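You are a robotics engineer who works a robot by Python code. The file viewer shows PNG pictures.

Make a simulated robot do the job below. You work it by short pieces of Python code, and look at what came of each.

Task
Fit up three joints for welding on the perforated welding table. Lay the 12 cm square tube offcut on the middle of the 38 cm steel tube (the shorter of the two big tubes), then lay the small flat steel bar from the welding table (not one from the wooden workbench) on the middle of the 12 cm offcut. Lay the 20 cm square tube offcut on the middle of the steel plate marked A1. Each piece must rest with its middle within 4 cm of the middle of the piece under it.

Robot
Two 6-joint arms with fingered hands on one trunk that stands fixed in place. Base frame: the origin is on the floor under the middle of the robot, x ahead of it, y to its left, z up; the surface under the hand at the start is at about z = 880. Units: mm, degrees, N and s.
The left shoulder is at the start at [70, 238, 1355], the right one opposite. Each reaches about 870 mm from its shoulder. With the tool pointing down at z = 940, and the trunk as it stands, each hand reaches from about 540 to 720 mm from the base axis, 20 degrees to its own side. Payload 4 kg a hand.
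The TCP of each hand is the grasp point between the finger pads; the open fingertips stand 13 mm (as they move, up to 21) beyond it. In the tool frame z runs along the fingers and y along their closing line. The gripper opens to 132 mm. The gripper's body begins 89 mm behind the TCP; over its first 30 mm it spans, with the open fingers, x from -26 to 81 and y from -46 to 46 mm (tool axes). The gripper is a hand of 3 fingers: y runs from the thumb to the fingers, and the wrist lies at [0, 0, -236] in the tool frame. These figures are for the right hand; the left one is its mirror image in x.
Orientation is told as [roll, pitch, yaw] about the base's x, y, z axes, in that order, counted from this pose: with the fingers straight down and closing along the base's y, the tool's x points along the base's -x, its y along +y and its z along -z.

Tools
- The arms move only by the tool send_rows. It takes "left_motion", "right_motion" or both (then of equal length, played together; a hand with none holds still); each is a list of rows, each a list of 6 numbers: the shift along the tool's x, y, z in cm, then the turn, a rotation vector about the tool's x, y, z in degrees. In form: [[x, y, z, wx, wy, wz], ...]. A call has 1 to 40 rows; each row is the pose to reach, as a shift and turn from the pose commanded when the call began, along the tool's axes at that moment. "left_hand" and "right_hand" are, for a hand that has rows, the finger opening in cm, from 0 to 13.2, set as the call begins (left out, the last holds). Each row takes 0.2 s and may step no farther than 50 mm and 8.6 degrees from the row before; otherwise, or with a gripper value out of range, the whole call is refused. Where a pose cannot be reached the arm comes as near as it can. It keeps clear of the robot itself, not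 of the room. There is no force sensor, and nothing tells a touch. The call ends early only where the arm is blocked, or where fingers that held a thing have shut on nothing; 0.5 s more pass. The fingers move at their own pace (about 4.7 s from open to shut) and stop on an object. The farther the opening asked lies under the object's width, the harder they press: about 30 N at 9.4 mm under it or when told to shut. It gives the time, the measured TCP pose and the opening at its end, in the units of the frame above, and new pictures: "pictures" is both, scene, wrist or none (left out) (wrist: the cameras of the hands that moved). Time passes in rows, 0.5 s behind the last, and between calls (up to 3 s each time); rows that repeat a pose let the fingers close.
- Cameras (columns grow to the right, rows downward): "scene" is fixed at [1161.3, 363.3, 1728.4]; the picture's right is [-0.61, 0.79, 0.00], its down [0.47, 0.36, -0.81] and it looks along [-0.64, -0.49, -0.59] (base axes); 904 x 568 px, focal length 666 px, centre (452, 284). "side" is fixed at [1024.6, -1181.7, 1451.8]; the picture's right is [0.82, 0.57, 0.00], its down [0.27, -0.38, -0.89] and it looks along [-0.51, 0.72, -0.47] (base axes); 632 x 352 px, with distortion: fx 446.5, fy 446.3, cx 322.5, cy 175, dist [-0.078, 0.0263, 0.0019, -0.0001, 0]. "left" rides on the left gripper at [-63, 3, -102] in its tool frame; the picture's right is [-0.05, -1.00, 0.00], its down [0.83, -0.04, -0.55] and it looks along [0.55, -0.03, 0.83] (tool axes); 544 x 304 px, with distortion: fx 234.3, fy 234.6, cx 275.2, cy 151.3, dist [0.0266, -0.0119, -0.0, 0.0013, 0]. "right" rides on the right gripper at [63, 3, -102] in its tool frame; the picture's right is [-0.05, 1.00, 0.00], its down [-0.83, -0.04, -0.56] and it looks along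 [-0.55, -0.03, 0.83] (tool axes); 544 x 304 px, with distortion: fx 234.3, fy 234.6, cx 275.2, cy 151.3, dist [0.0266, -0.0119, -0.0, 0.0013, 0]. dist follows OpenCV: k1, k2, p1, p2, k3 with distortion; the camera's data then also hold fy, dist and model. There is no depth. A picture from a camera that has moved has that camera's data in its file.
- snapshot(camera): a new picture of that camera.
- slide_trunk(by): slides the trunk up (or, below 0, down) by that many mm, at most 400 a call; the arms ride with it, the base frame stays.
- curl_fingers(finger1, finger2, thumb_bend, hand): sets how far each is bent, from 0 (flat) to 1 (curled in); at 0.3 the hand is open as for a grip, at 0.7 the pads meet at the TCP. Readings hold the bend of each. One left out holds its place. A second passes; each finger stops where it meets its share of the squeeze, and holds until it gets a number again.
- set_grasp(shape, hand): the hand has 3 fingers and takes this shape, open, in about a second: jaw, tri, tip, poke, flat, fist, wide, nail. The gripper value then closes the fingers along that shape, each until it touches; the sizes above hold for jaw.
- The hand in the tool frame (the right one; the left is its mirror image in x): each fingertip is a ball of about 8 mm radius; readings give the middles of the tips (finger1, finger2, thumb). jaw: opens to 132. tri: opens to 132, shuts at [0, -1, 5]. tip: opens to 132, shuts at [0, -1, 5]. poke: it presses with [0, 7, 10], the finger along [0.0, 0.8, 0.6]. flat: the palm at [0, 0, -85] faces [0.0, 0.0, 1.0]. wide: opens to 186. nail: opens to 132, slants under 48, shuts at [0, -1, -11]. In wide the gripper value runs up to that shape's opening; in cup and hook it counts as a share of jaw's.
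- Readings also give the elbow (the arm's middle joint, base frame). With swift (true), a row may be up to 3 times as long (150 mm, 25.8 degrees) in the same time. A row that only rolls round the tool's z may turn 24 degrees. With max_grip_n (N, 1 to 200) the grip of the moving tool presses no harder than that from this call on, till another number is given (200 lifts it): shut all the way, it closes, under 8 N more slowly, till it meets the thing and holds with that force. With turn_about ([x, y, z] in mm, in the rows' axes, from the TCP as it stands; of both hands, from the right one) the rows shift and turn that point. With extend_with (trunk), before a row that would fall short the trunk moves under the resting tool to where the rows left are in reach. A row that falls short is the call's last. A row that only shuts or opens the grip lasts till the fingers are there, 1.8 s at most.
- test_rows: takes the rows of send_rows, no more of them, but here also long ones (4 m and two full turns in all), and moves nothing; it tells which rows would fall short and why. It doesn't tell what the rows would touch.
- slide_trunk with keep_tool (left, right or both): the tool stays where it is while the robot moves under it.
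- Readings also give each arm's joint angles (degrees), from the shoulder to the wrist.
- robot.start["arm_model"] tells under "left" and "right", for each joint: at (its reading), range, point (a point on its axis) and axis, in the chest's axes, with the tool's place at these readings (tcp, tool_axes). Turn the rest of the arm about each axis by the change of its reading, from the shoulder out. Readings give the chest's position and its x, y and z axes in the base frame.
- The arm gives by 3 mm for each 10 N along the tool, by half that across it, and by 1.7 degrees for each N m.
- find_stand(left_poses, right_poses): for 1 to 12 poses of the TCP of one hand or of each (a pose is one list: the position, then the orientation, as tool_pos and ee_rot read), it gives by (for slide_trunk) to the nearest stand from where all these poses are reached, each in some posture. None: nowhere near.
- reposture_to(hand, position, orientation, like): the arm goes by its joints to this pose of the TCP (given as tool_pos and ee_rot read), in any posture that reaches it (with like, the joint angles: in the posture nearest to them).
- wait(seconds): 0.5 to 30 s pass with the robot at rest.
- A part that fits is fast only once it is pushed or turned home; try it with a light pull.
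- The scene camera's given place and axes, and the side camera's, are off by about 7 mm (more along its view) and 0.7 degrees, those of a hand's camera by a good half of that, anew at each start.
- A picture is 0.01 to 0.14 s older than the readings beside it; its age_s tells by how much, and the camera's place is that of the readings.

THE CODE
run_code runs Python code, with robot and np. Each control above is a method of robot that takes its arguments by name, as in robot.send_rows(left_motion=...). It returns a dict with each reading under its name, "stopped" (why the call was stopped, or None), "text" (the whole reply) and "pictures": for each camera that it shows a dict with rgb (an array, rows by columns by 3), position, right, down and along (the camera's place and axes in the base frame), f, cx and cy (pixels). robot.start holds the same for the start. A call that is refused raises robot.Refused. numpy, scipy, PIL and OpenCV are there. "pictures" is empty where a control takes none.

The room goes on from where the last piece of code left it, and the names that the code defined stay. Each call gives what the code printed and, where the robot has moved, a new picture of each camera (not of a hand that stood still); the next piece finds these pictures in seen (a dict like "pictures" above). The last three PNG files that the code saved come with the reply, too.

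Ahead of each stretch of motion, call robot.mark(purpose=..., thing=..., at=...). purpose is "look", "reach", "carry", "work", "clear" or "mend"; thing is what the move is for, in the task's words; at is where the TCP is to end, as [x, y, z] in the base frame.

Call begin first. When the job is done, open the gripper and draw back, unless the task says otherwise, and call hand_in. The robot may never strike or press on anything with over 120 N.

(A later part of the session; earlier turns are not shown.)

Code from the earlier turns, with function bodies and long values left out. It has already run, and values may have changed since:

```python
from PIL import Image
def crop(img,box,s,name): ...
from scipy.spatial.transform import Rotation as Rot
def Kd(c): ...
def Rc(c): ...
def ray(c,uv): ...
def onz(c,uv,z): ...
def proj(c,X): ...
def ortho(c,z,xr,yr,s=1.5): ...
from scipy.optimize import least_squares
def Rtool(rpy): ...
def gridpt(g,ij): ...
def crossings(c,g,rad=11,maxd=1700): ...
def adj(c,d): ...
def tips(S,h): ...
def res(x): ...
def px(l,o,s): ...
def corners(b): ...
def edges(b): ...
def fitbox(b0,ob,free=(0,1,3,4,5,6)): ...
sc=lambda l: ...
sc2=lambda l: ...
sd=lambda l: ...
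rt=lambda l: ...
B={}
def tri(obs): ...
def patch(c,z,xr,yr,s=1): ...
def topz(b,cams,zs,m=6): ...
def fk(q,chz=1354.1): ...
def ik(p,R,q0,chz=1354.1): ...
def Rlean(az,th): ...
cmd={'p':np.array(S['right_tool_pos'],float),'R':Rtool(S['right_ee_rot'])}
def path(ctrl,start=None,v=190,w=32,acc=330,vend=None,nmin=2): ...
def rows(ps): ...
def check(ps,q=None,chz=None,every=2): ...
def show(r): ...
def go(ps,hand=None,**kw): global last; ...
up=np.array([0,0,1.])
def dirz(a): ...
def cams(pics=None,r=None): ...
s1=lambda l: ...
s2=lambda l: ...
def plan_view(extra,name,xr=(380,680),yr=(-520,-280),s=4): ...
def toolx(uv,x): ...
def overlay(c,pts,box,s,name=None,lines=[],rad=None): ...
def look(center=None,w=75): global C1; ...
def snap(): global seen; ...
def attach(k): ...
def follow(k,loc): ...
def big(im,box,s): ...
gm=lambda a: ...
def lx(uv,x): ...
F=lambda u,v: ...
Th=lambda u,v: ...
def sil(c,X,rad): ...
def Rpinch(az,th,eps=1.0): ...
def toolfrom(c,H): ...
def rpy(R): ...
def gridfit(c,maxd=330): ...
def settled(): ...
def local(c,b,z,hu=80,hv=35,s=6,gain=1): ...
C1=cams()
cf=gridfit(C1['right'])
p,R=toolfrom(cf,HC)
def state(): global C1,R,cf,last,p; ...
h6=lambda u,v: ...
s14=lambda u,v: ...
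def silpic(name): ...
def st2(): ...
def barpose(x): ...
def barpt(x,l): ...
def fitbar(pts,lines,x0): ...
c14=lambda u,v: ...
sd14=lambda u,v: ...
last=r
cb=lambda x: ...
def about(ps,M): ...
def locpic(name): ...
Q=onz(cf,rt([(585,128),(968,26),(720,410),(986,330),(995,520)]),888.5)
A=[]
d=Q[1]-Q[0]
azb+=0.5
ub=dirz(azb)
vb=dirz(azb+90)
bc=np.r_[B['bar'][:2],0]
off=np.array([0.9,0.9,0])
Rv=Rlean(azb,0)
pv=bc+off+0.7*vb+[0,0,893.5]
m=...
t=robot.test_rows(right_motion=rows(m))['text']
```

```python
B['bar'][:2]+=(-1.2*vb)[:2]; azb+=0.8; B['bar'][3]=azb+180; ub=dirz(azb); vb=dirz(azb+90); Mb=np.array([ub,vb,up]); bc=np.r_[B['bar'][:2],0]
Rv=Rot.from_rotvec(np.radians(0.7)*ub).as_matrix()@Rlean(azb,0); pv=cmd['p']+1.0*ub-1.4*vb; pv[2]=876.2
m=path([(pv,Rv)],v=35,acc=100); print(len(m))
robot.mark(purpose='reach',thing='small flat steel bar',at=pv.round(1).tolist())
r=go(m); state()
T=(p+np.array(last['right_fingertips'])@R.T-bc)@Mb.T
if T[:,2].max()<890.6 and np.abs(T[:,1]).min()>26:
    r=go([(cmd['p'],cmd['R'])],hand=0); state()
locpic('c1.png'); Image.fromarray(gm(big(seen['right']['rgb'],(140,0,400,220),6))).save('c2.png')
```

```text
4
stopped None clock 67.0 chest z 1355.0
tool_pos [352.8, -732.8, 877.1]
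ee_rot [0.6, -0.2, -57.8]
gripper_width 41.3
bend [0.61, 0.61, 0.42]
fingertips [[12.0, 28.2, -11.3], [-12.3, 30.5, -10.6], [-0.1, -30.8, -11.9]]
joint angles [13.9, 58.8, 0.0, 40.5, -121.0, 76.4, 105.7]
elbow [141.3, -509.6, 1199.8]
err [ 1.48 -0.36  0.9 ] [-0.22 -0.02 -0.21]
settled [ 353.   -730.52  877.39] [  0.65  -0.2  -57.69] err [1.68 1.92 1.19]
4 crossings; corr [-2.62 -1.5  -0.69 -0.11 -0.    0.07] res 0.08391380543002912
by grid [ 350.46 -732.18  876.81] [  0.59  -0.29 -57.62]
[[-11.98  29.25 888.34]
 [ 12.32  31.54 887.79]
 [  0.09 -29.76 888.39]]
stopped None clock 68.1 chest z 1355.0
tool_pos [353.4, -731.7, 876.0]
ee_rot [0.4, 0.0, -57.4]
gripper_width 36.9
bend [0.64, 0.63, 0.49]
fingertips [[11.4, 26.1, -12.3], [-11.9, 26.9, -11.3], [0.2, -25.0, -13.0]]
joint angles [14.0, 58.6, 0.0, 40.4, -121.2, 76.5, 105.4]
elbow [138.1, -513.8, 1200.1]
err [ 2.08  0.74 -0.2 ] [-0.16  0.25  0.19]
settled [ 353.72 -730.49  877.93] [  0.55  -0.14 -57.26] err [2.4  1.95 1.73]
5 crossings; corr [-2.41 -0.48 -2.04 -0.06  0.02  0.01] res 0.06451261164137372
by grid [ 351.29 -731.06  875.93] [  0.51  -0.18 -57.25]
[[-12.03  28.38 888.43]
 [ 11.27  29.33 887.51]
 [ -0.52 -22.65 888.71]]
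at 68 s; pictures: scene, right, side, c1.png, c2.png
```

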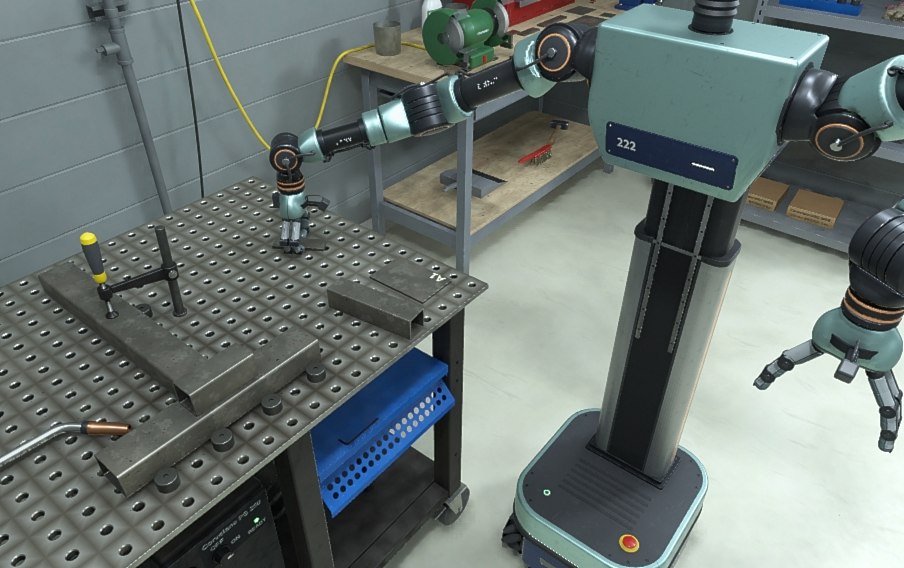

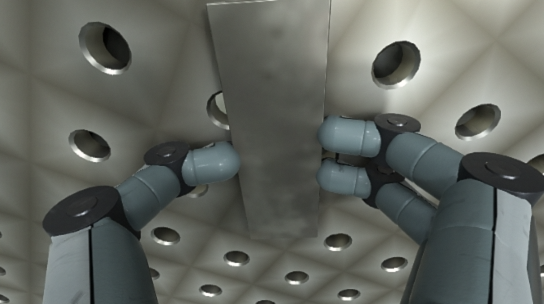

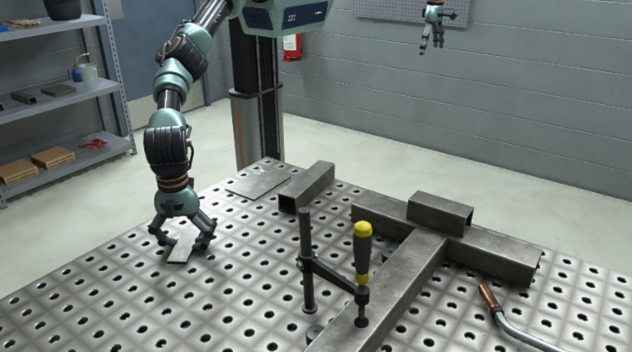

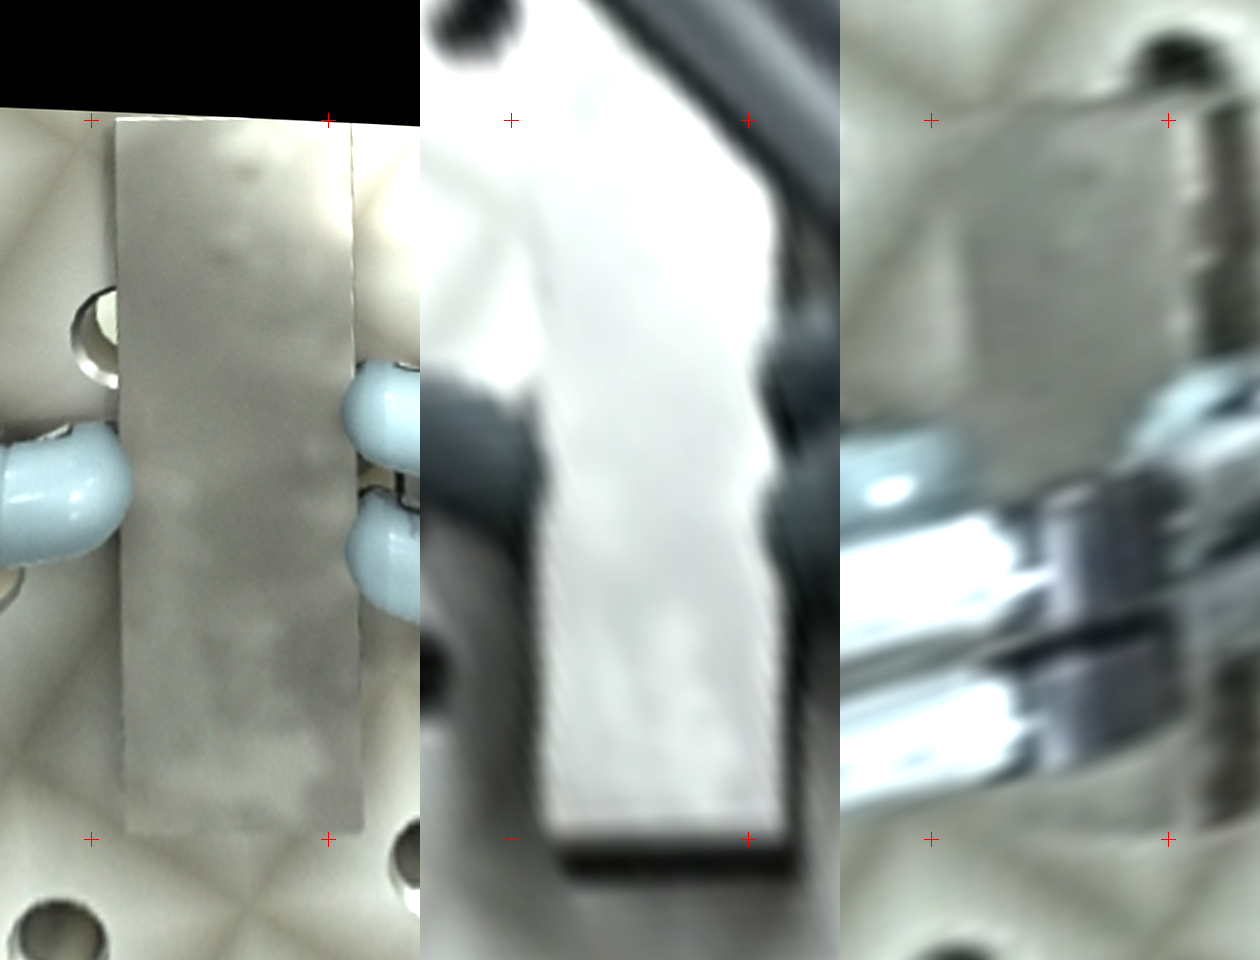

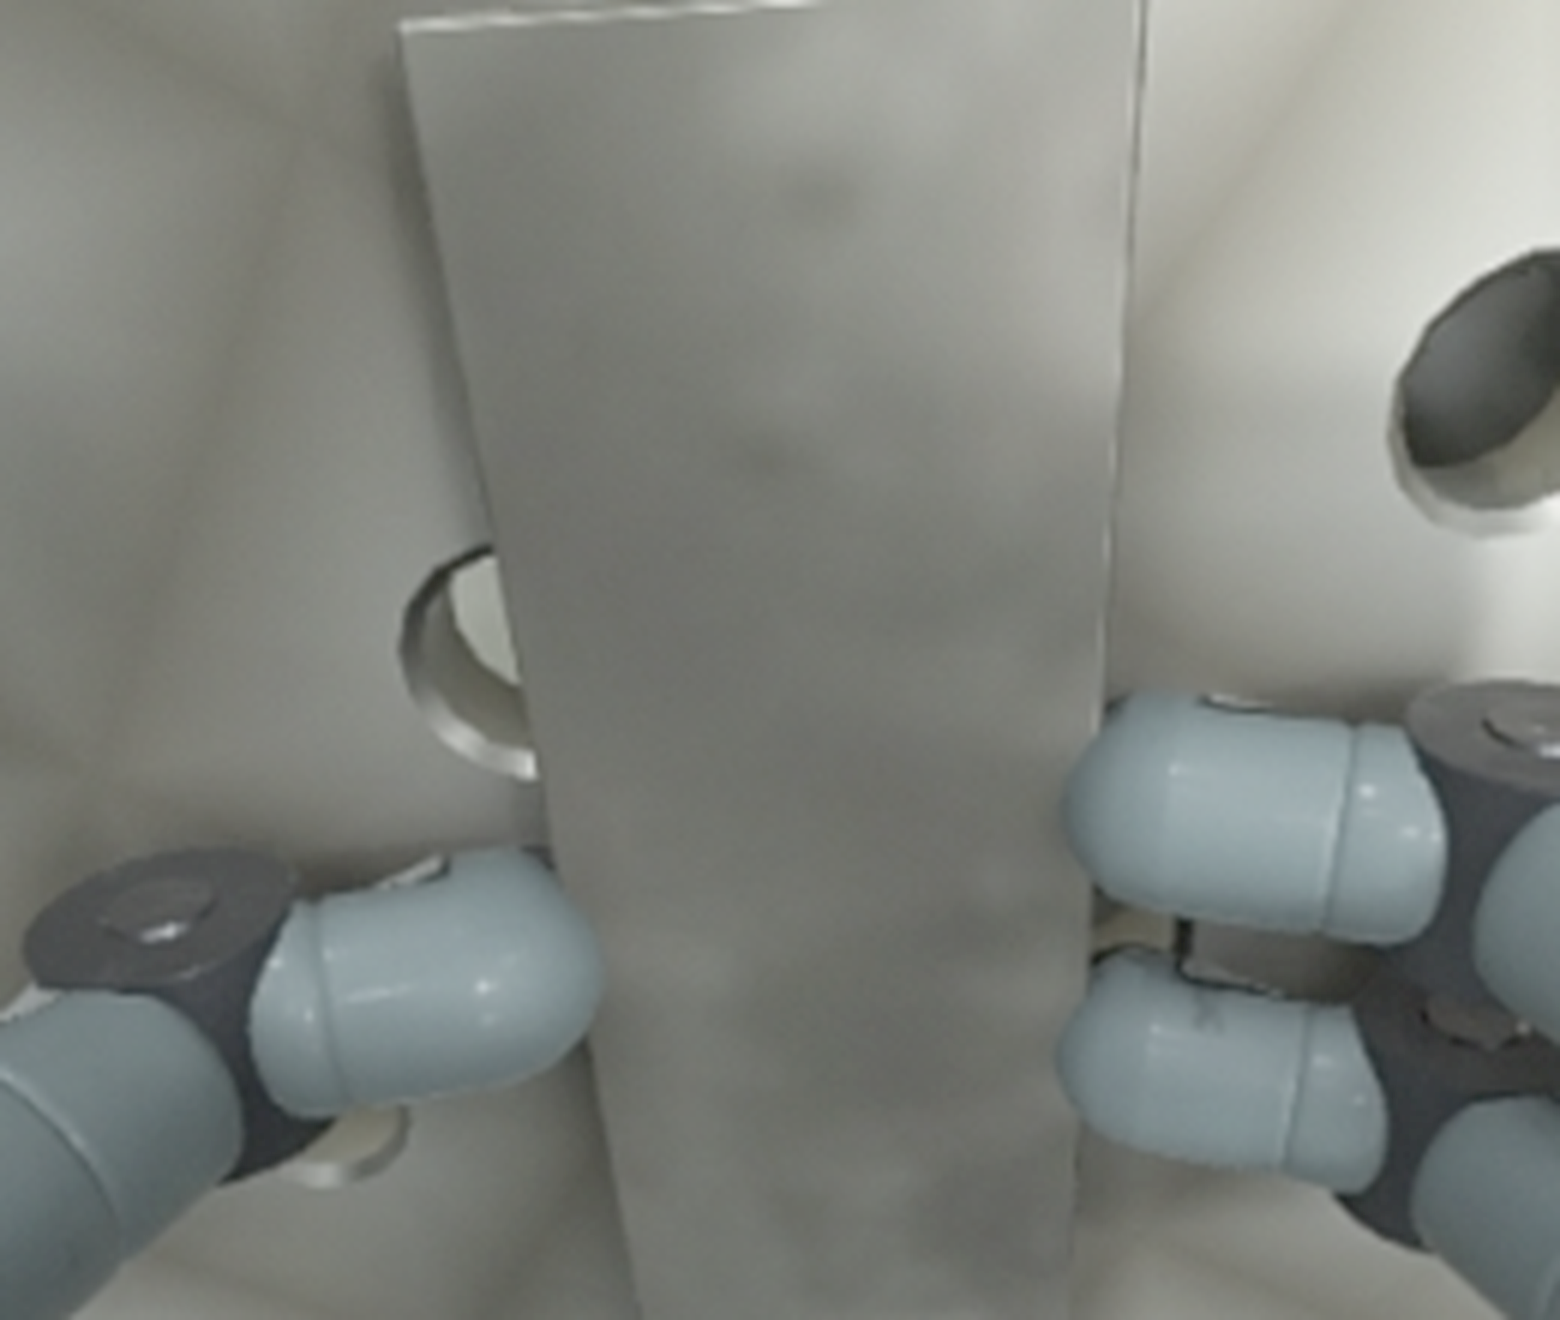

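```python
B['bar'][:2]+=(5.0*vb)[:2]; azb+=0.8; B['bar'][3]=azb+180; ub=dirz(azb); vb=dirz(azb+90); Mb=np.array([ub,vb,up]); bc=np.r_[B['bar'][:2],0]
barT=(corners(B['bar'])-p)@R; print(barT.round(1))
im0=seen['right']['rgb'].copy()
m=path([(cmd['p']+[0,0,24],cmd['R'])],v=35,acc=70); print(len(m))
robot.mark(purpose='carry',thing='small flat steel bar',at=[770,-428,995])
r=go(m); state()
Image.fromarray(np.hstack([gm(big(im0,(160,0,390,260),4)),gm(big(seen['right']['rgb'],(160,0,390,260),4))])).save('c1.png')
def crops(c,name,w=60,s=7):
    o=[]
    for k in('scene','side'):
        u,v=proj(C1[k],c)[0].astype(int).tolist(); o.append(np.array(overlay(C1[k],[],(u-w,v-w,u+w,v+w-20),s)))
    Image.fromarray(np.hstack(o)).save(name)
crops(p,'c2.png')
```

```text
[[ 59.2 -17.6  -5.1]
 [ 59.5  21.9  -4.7]
 [-60.2  22.8  -4.4]
 [-60.5 -16.7  -4.7]
 [ 59.2 -17.6 -12.9]
 [ 59.5  21.9 -12.5]
 [-60.2  22.9 -12.2]
 [-60.5 -16.6 -12.5]]
5
stopped None clock 69.5 chest z 1354.7
tool_pos [351.9, -730.8, 896.3]
ee_rot [0.6, 0.0, -57.6]
gripper_width 31.1
bend [0.65, 0.65, 0.49]
fingertips [[12.2, 24.7, -11.3], [-12.2, 25.2, -11.8], [-0.2, -26.0, -9.7]]
joint angles [8.8, 62.3, 0.0, 46.9, -116.1, 78.0, 109.3]
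elbow [122.3, -519.7, 1213.0]
err [ 0.58  1.64 -3.9 ] [-0.05  0.08 -0.01]
settled [ 351.26 -729.99  897.74] [  0.49  -0.05 -57.56] err [-0.06  2.46 -2.46]
11 crossings; corr [-1.52 -1.36 -0.5   0.1  -0.03  0.  ] res 0.08257591550292327
by grid [ 349.79 -731.17  897.17] [  0.57   0.01 -57.56]
[[-13.06  20.9  908.72]
 [ 11.34  21.07 909.21]
 [ -1.34 -29.94 906.61]]
at 69 s; pictures: scene, right, side, c1.png, c2.png
```

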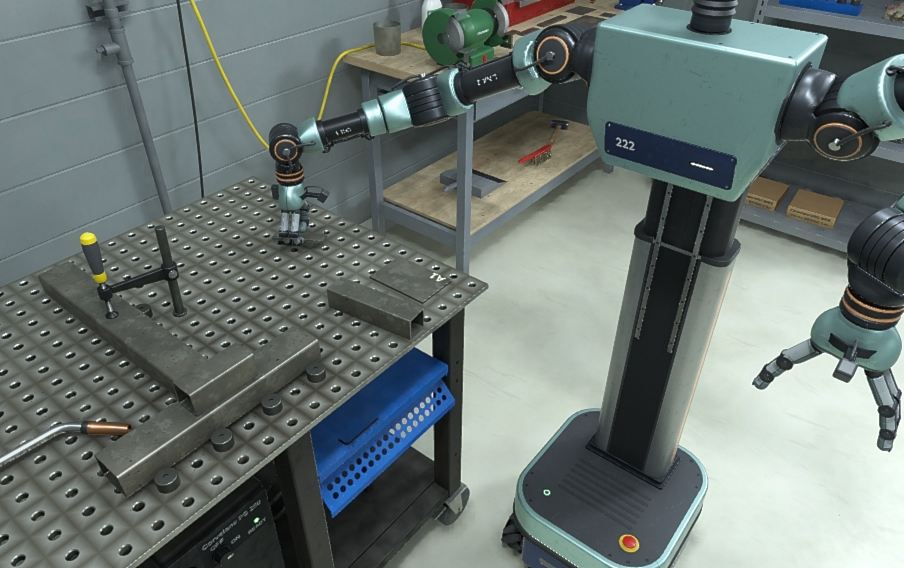

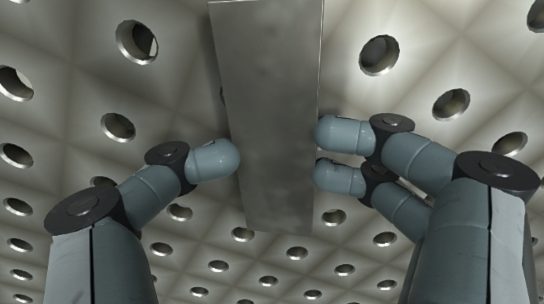

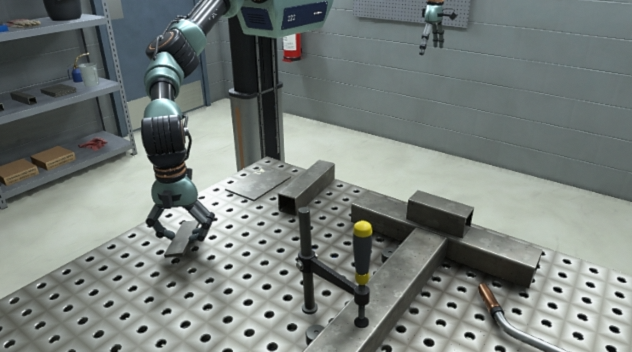

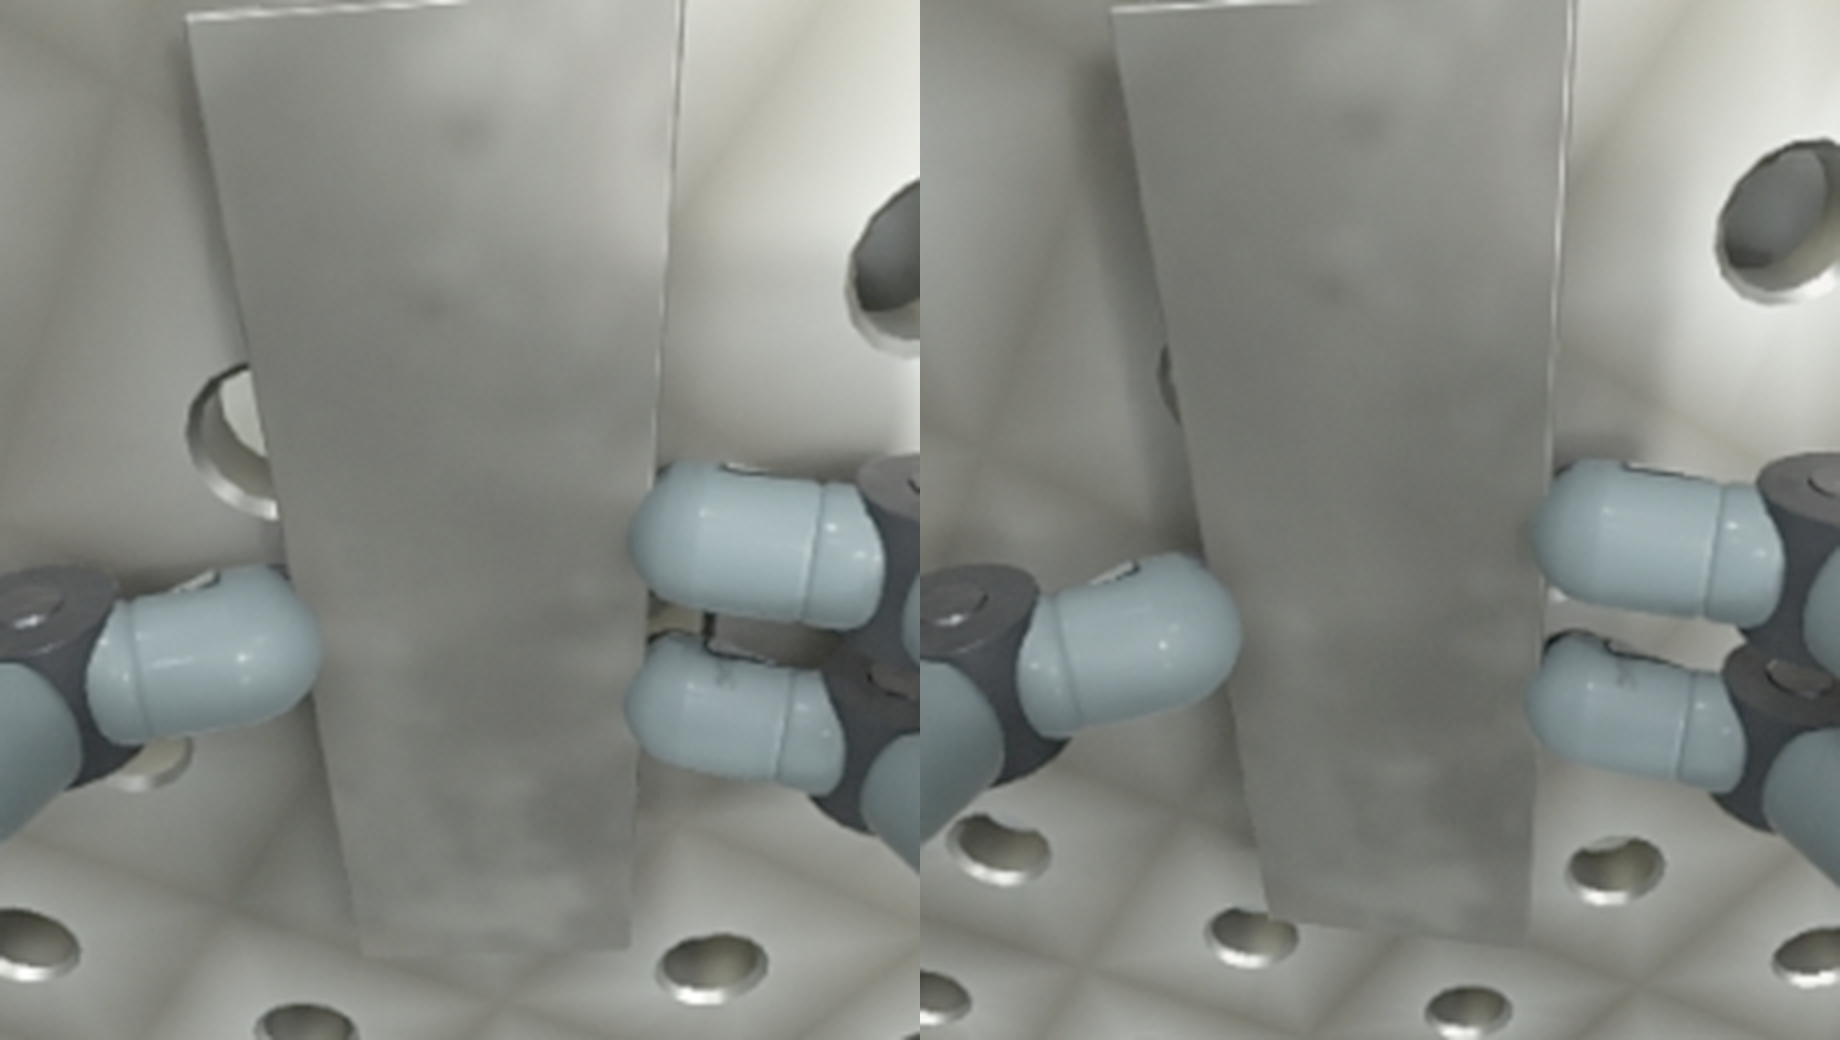

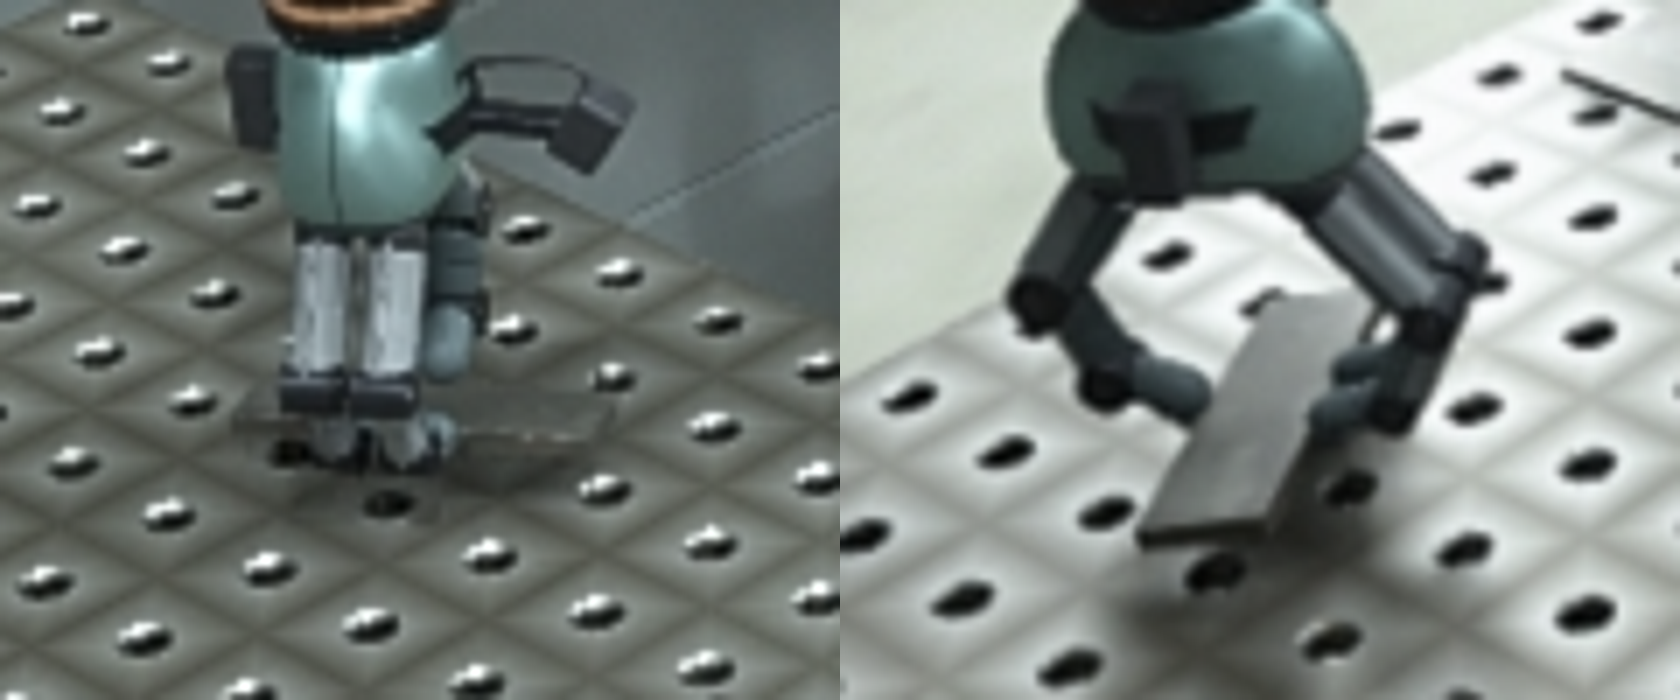

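```python
im1=C1['right']['rgb'].copy()
state()
Image.fromarray(np.hstack([gm(big(im1,(160,0,390,260),4)),gm(big(seen['right']['rgb'],(160,0,390,260),4))])).save('c1.png')
crops(p,'c2.png')
print(robot.snapshot(camera='right')['text'])
```

```text
settled [ 351.26 -729.99  897.74] [  0.49  -0.05 -57.56] err [-0.06  2.46 -2.46]
11 crossings; corr [-1.8  -1.08 -0.89 -0.   -0.08  0.02] res 0.08060912285057498
by grid [ 349.63 -731.06  896.9 ] [  0.56  -0.1  -57.54]
[[-13.28  20.82 908.41]
 [ 11.13  21.   908.96]
 [ -1.54 -30.02 906.34]]
taken
at 69 s; pictures: c1.png, c2.png
```

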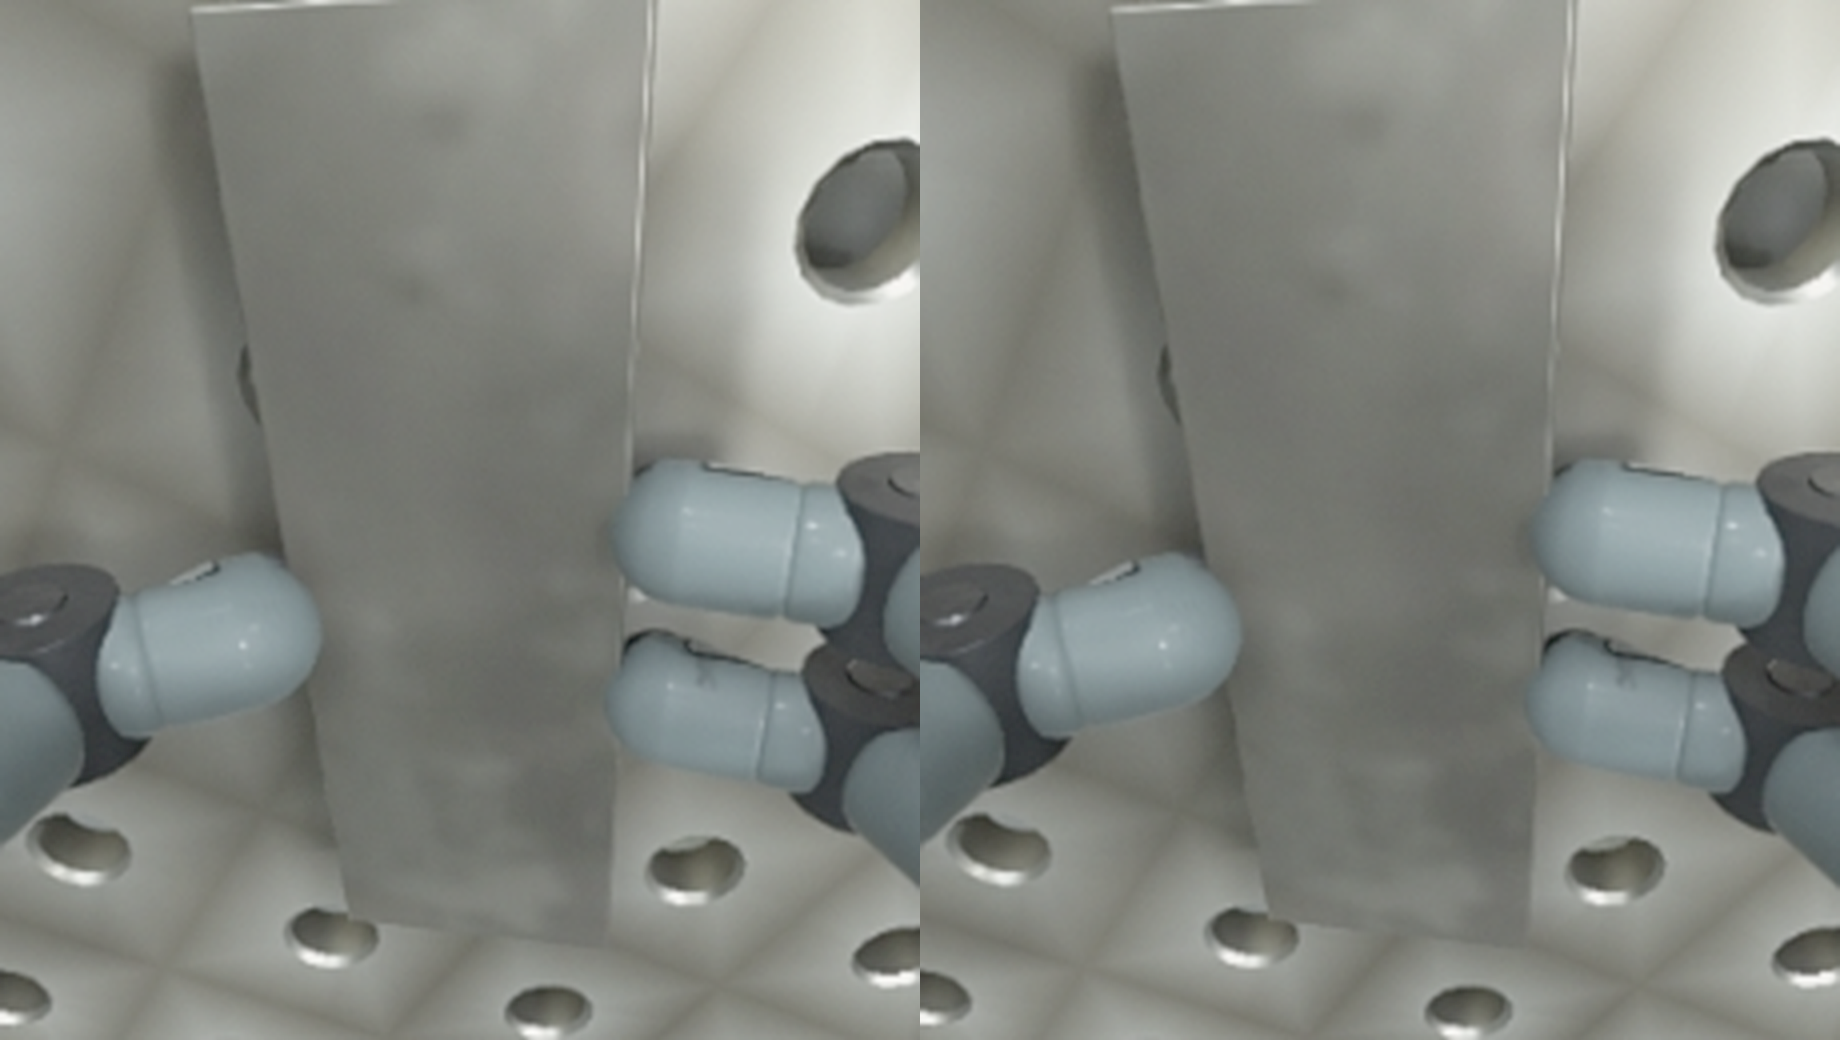

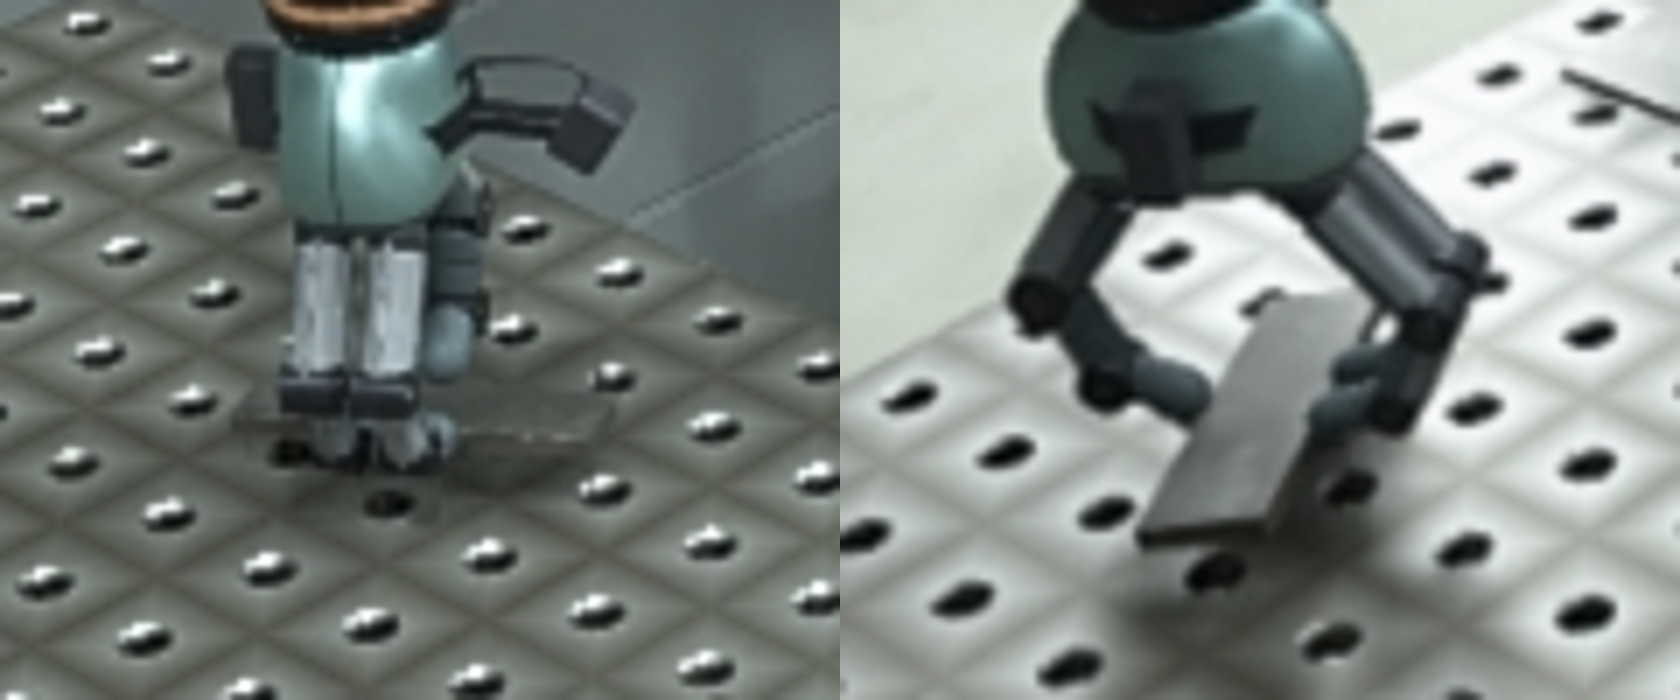

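```python
def barpts(x): 
    L=np.array([[i*59.85,j*19.75,k*3.9] for k in(-1,1) for i,j in((1,-1),(1,1),(-1,1),(-1,-1))])
    return x[:3]+L@Rot.from_rotvec(np.radians(x[3:])).as_matrix().T
def fitbar(c,p,R,pts,lines,x0=np.array([0,2,-8,0,0,0.])):
    def res(x):
        W=p+barpts(x)@R.T; o=[]
        for i,uv in pts: o+=list(proj(c,W[i])[0]-uv)
        for (i,j),uv in lines:
            n=np.cross(W[i]-c['position'],W[j]-c['position']); n/=np.linalg.norm(n); r_=ray(c,[uv])[0]; o.append(235*n@r_/np.linalg.norm(r_))
        return np.array(o)
    s=least_squares(res,x0); return s.x,s.fun
f4=lambda l:px(l,(160,0),4)
xb0,e=fitbar(cf,p,R,[(0,f4((188,17))),(3,f4((363,955))),(2,f4((628,947)))],[((1,2),f4((681,0))),((1,2),f4((659,380))),((0,1),f4((460,2)))]); print(xb0,e)
xb,e=fitbar(cf,p,R,[(0,f4((194,10))),(3,f4((349,917))),(2,f4((607,946)))],[((1,2),f4((652,0))),((1,2),f4((635,340))),((0,1),f4((380,2)))]); print(xb,e)
print(barpts(xb).round(1)); print((p+barpts(xb)@R.T).round(1))
```

```text
[ 0.07  2.32 -7.71  0.04 -0.15 -0.5 ] [ 0.05  0.33  0.15  0.03 -0.25  0.04  0.13 -0.11  0.53]
[ 0.27  0.62 -3.54 -9.24 -0.93 -0.01] [ 0.01  0.22  0.37  0.12 -0.4  -0.02  0.12 -0.09  0.38]
[[ 60.1 -19.4  -3.2]
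 [ 60.2  19.6  -9.6]
 [-59.5  19.4 -11.5]
 [-59.5 -19.6  -5.2]
 [ 60.  -18.2   4.4]
 [ 60.1  20.8  -1.9]
 [-59.6  20.7  -3.8]
 [-59.7 -18.3   2.5]]
[[ 300.9 -690.8  899.8]
 [ 333.7 -669.8  906.6]
 [ 397.8 -770.9  908.7]
 [ 365.  -791.8  902. ]
 [ 302.1 -690.2  892.2]
 [ 334.9 -669.2  898.9]
 [ 399.  -770.3  901. ]
 [ 366.2 -791.2  894.3]]
at 69 s; pictures: none, as the robot has not moved
```

```python
def Ryl(yaw,th,azl=0): return Rot.from_rotvec(-np.radians(th)*dirz(azl+90)).as_matrix()@Rtool([0,0,yaw])
A1=(np.array([535,-575,922.]),Ryl(20,2))
m1=path([A1],v=130,w=40,acc=160)
m2=path([(np.array([570,-540,1000.]),Ryl(45,10)),(np.array([690,-445,1045.]),Ryl(85,23)),(np.array([772,-428,1032.]),Ryl(90,30)),(np.array([772,-428,1010.]),Ryl(90,30))],start=A1,v=130,w=35,acc=160,vend=100)
print(len(m1),len(m2)); q=check(m1); q=check(m2,q)
print(robot.test_rows(right_motion=rows(m1+m2+[(np.array([772,-428,998.]),Ryl(90,30))]))['text'])
def boxdist(P,b):
    M=np.array([dirz(b[3]),dirz(b[3]+90),up]); l=np.abs((P-np.r_[b[:2],b[2]+b[6]/2])@M.T)-b[4:7]/2
    return np.linalg.norm(np.maximum(l,0),axis=1).min()
bp_=barpts(xb); dense=np.vstack([bp_[i]+(bp_[j]-bp_[i])*s for i,j in((4,7),(5,6),(4,5),(6,7)) for s in np.linspace(0,1,13)])
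for p_,R_ in m1+m2:
    W=p_+dense@R_.T; print(p_.round(0),[round(boxdist(W,B[k])) for k in('o20','t38','o12')],round(np.linalg.norm(p_[:2]-[665,-722])))
```

```text
14 19
0 [ 355. -729.  901.] [  11.   62.    0.   46. -118.   79.  108.] 0.0 elbow [ 128. -519. 1211.] R 609.0
2 [ 374. -713.  903.] [  12.   60.    0.   49. -120.   80.  103.] 0.0 elbow [ 133. -515. 1205.] R 603.0
4 [ 409. -683.  907.] [  16.   56.    0.   53. -126.   83.   93.] 0.0 elbow [ 148. -505. 1193.] R 596.0
6 [ 445. -653.  911.] [  21.   52.    0.   55. -132.   87.   81.] 0.0 elbow [ 170. -489. 1181.] R 593.0
8 [ 481. -622.  916.] [  27.   47.    0.   54. -139.   89.   68.] 0.0 elbow [ 196. -470. 1172.] R 593.0
10 [ 514. -593.  919.] [  32.   42.    0.   53. -145.   91.   55.] 0.0 elbow [ 224. -450. 1168.] R 597.0
12 [ 532. -577.  922.] [  35.   39.    0.   51. -149.   91.   48.] 0.0 elbow [ 240. -438. 1169.] R 600.0
13 [ 535. -575.  922.] [  36.   38.    0.   50. -149.   91.   47.] 0.0 elbow [ 242. -436. 1169.] R 601.0
0 [ 537. -573.  926.] [  36.   38.    0.   52. -149.   91.   46.] 0.0 elbow [ 241. -437. 1168.] R 599.0
2 [ 547. -563.  947.] [  35.   39.    0.   57. -148.   93.   42.] 0.0 elbow [ 237. -438. 1166.] R 587.0
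4 [ 569. -543.  978.] [  35.   38.    0.   64. -147.   95.   34.] 0.0 elbow [ 238. -436. 1165.] R 572.0
6 [ 598. -519. 1005.] [  37.   36.    0.   67. -149.   95.   24.] 0.0 elbow [ 250. -426. 1165.] R 563.0
8 [ 633. -491. 1023.] [  40.   32.    0.   67. -152.   93.   12.] 0.0 elbow [ 269. -407. 1166.] R 563.0
10 [ 672. -463. 1035.] [  44.   27.    0.   64. -156.   90.    1.] 0.0 elbow [ 291. -384. 1172.] R 571.0
12 [ 715. -441. 1040.] [  50.   23.    0.   56. -159.   83.   -9.] 0.0 elbow [ 315. -362. 1187.] R 590.0
14 [ 752. -432. 1033.] [  56.   20.    0.   44. -162.   74.  -14.] 0.0 elbow [ 336. -347. 1210.] R 613.0
16 [ 770. -428. 1019.] [  60.   19.    0.   33. -162.   66.  -17.] 0.0 elbow [ 348. -339. 1228.] R 626.0
18 [ 772. -428. 1010.] [  61.   18.    0.   30. -162.   63.  -18.] 0.0 elbow [ 350. -338. 1232.] R 630.0
every row is in reach
right fingertips at the last pose, as now bent (base frame): [[744.0, -440.0, 993.0], [744.0, -416.0, 993.0], [789.0, -428.0, 1018.0]]
[ 355. -729.  901.] [179, 329, 438] 310
[ 363. -723.  902.] [172, 323, 429] 302
[ 374. -713.  903.] [162, 312, 412] 291
[ 391. -699.  905.] [148, 293, 384] 275
[ 409. -683.  907.] [134, 268, 353] 259
[ 427. -668.  909.] [120, 239, 322] 245
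[ 445. -653.  911.] [108, 210, 292] 231
[ 463. -637.  913.] [96, 181, 263] 220
[ 481. -622.  916.] [87, 153, 235] 210
[ 498. -606.  918.] [80, 126, 209] 203
[ 514. -593.  919.] [74, 104, 187] 199
[ 525. -583.  921.] [70, 88, 172] 197
[ 532. -577.  922.] [68, 79, 163] 196
[ 535. -575.  922.] [67, 75, 160] 196
[ 537. -573.  926.] [67, 72, 157] 196
[ 541. -569.  934.] [66, 66, 152] 197
[ 547. -563.  947.] [68, 58, 145] 198
[ 557. -554.  962.] [73, 54, 132] 200
[ 569. -543.  978.] [83, 56, 115] 203
[ 583. -531.  993.] [95, 65, 97] 208
[ 598. -519. 1005.] [110, 74, 82] 214
[ 614. -505. 1015.] [128, 81, 71] 223
[ 633. -491. 1023.] [148, 86, 65] 234
[ 652. -476. 1030.] [170, 90, 61] 246
[ 672. -463. 1035.] [193, 93, 59] 259
[ 693. -451. 1039.] [218, 96, 57] 273
[ 715. -441. 1040.] [242, 96, 53] 286
[ 736. -436. 1038.] [262, 93, 44] 295
[ 752. -432. 1033.] [276, 89, 39] 303
[ 764. -430. 1027.] [286, 82, 32] 309
[ 770. -428. 1019.] [290, 74, 24] 312
[ 772. -428. 1013.] [291, 68, 18] 313
[ 772. -428. 1010.] [290, 65, 15] 313
at 69 s; pictures: scene, side
```

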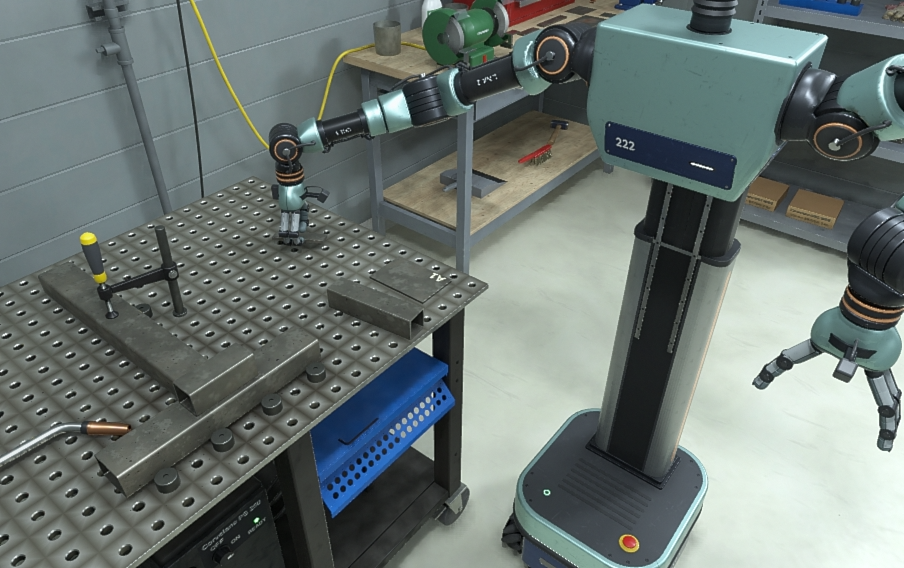

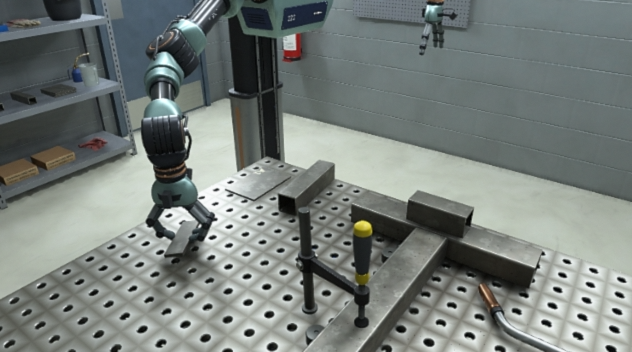

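```python
robot.mark(purpose='carry',thing='small flat steel bar',at=[772,-428,1001])
r=go(m1); settled(); C1=cams()
Image.fromarray(np.hstack([gm(big(im1,(160,0,390,260),4)),gm(big(seen['right']['rgb'],(160,0,390,260),4))])).save('c1.png')
crops(cmd['p'],'c2.png')
```

```text
stopped None clock 72.7 chest z 1355.0
tool_pos [536.4, -574.3, 919.8]
ee_rot [-0.9, -1.8, 20.1]
gripper_width 29.5
bend [0.64, 0.64, 0.49]
fingertips [[11.3, 26.0, -10.0], [-11.7, 25.2, -9.5], [0.6, -25.2, -11.0]]
joint angles [35.0, 38.4, 0.0, 51.8, -148.8, 91.2, 47.4]
elbow [240.7, -436.0, 1169.7]
err [ 1.4  0.7 -2.2] [-0.23  0.    0.08]
settled [ 534.43 -575.09  919.71] [-0.88 -1.59 20.12] err [-0.57 -0.09 -2.29]
at 73 s; pictures: scene, right, side, c1.png, c2.png
```

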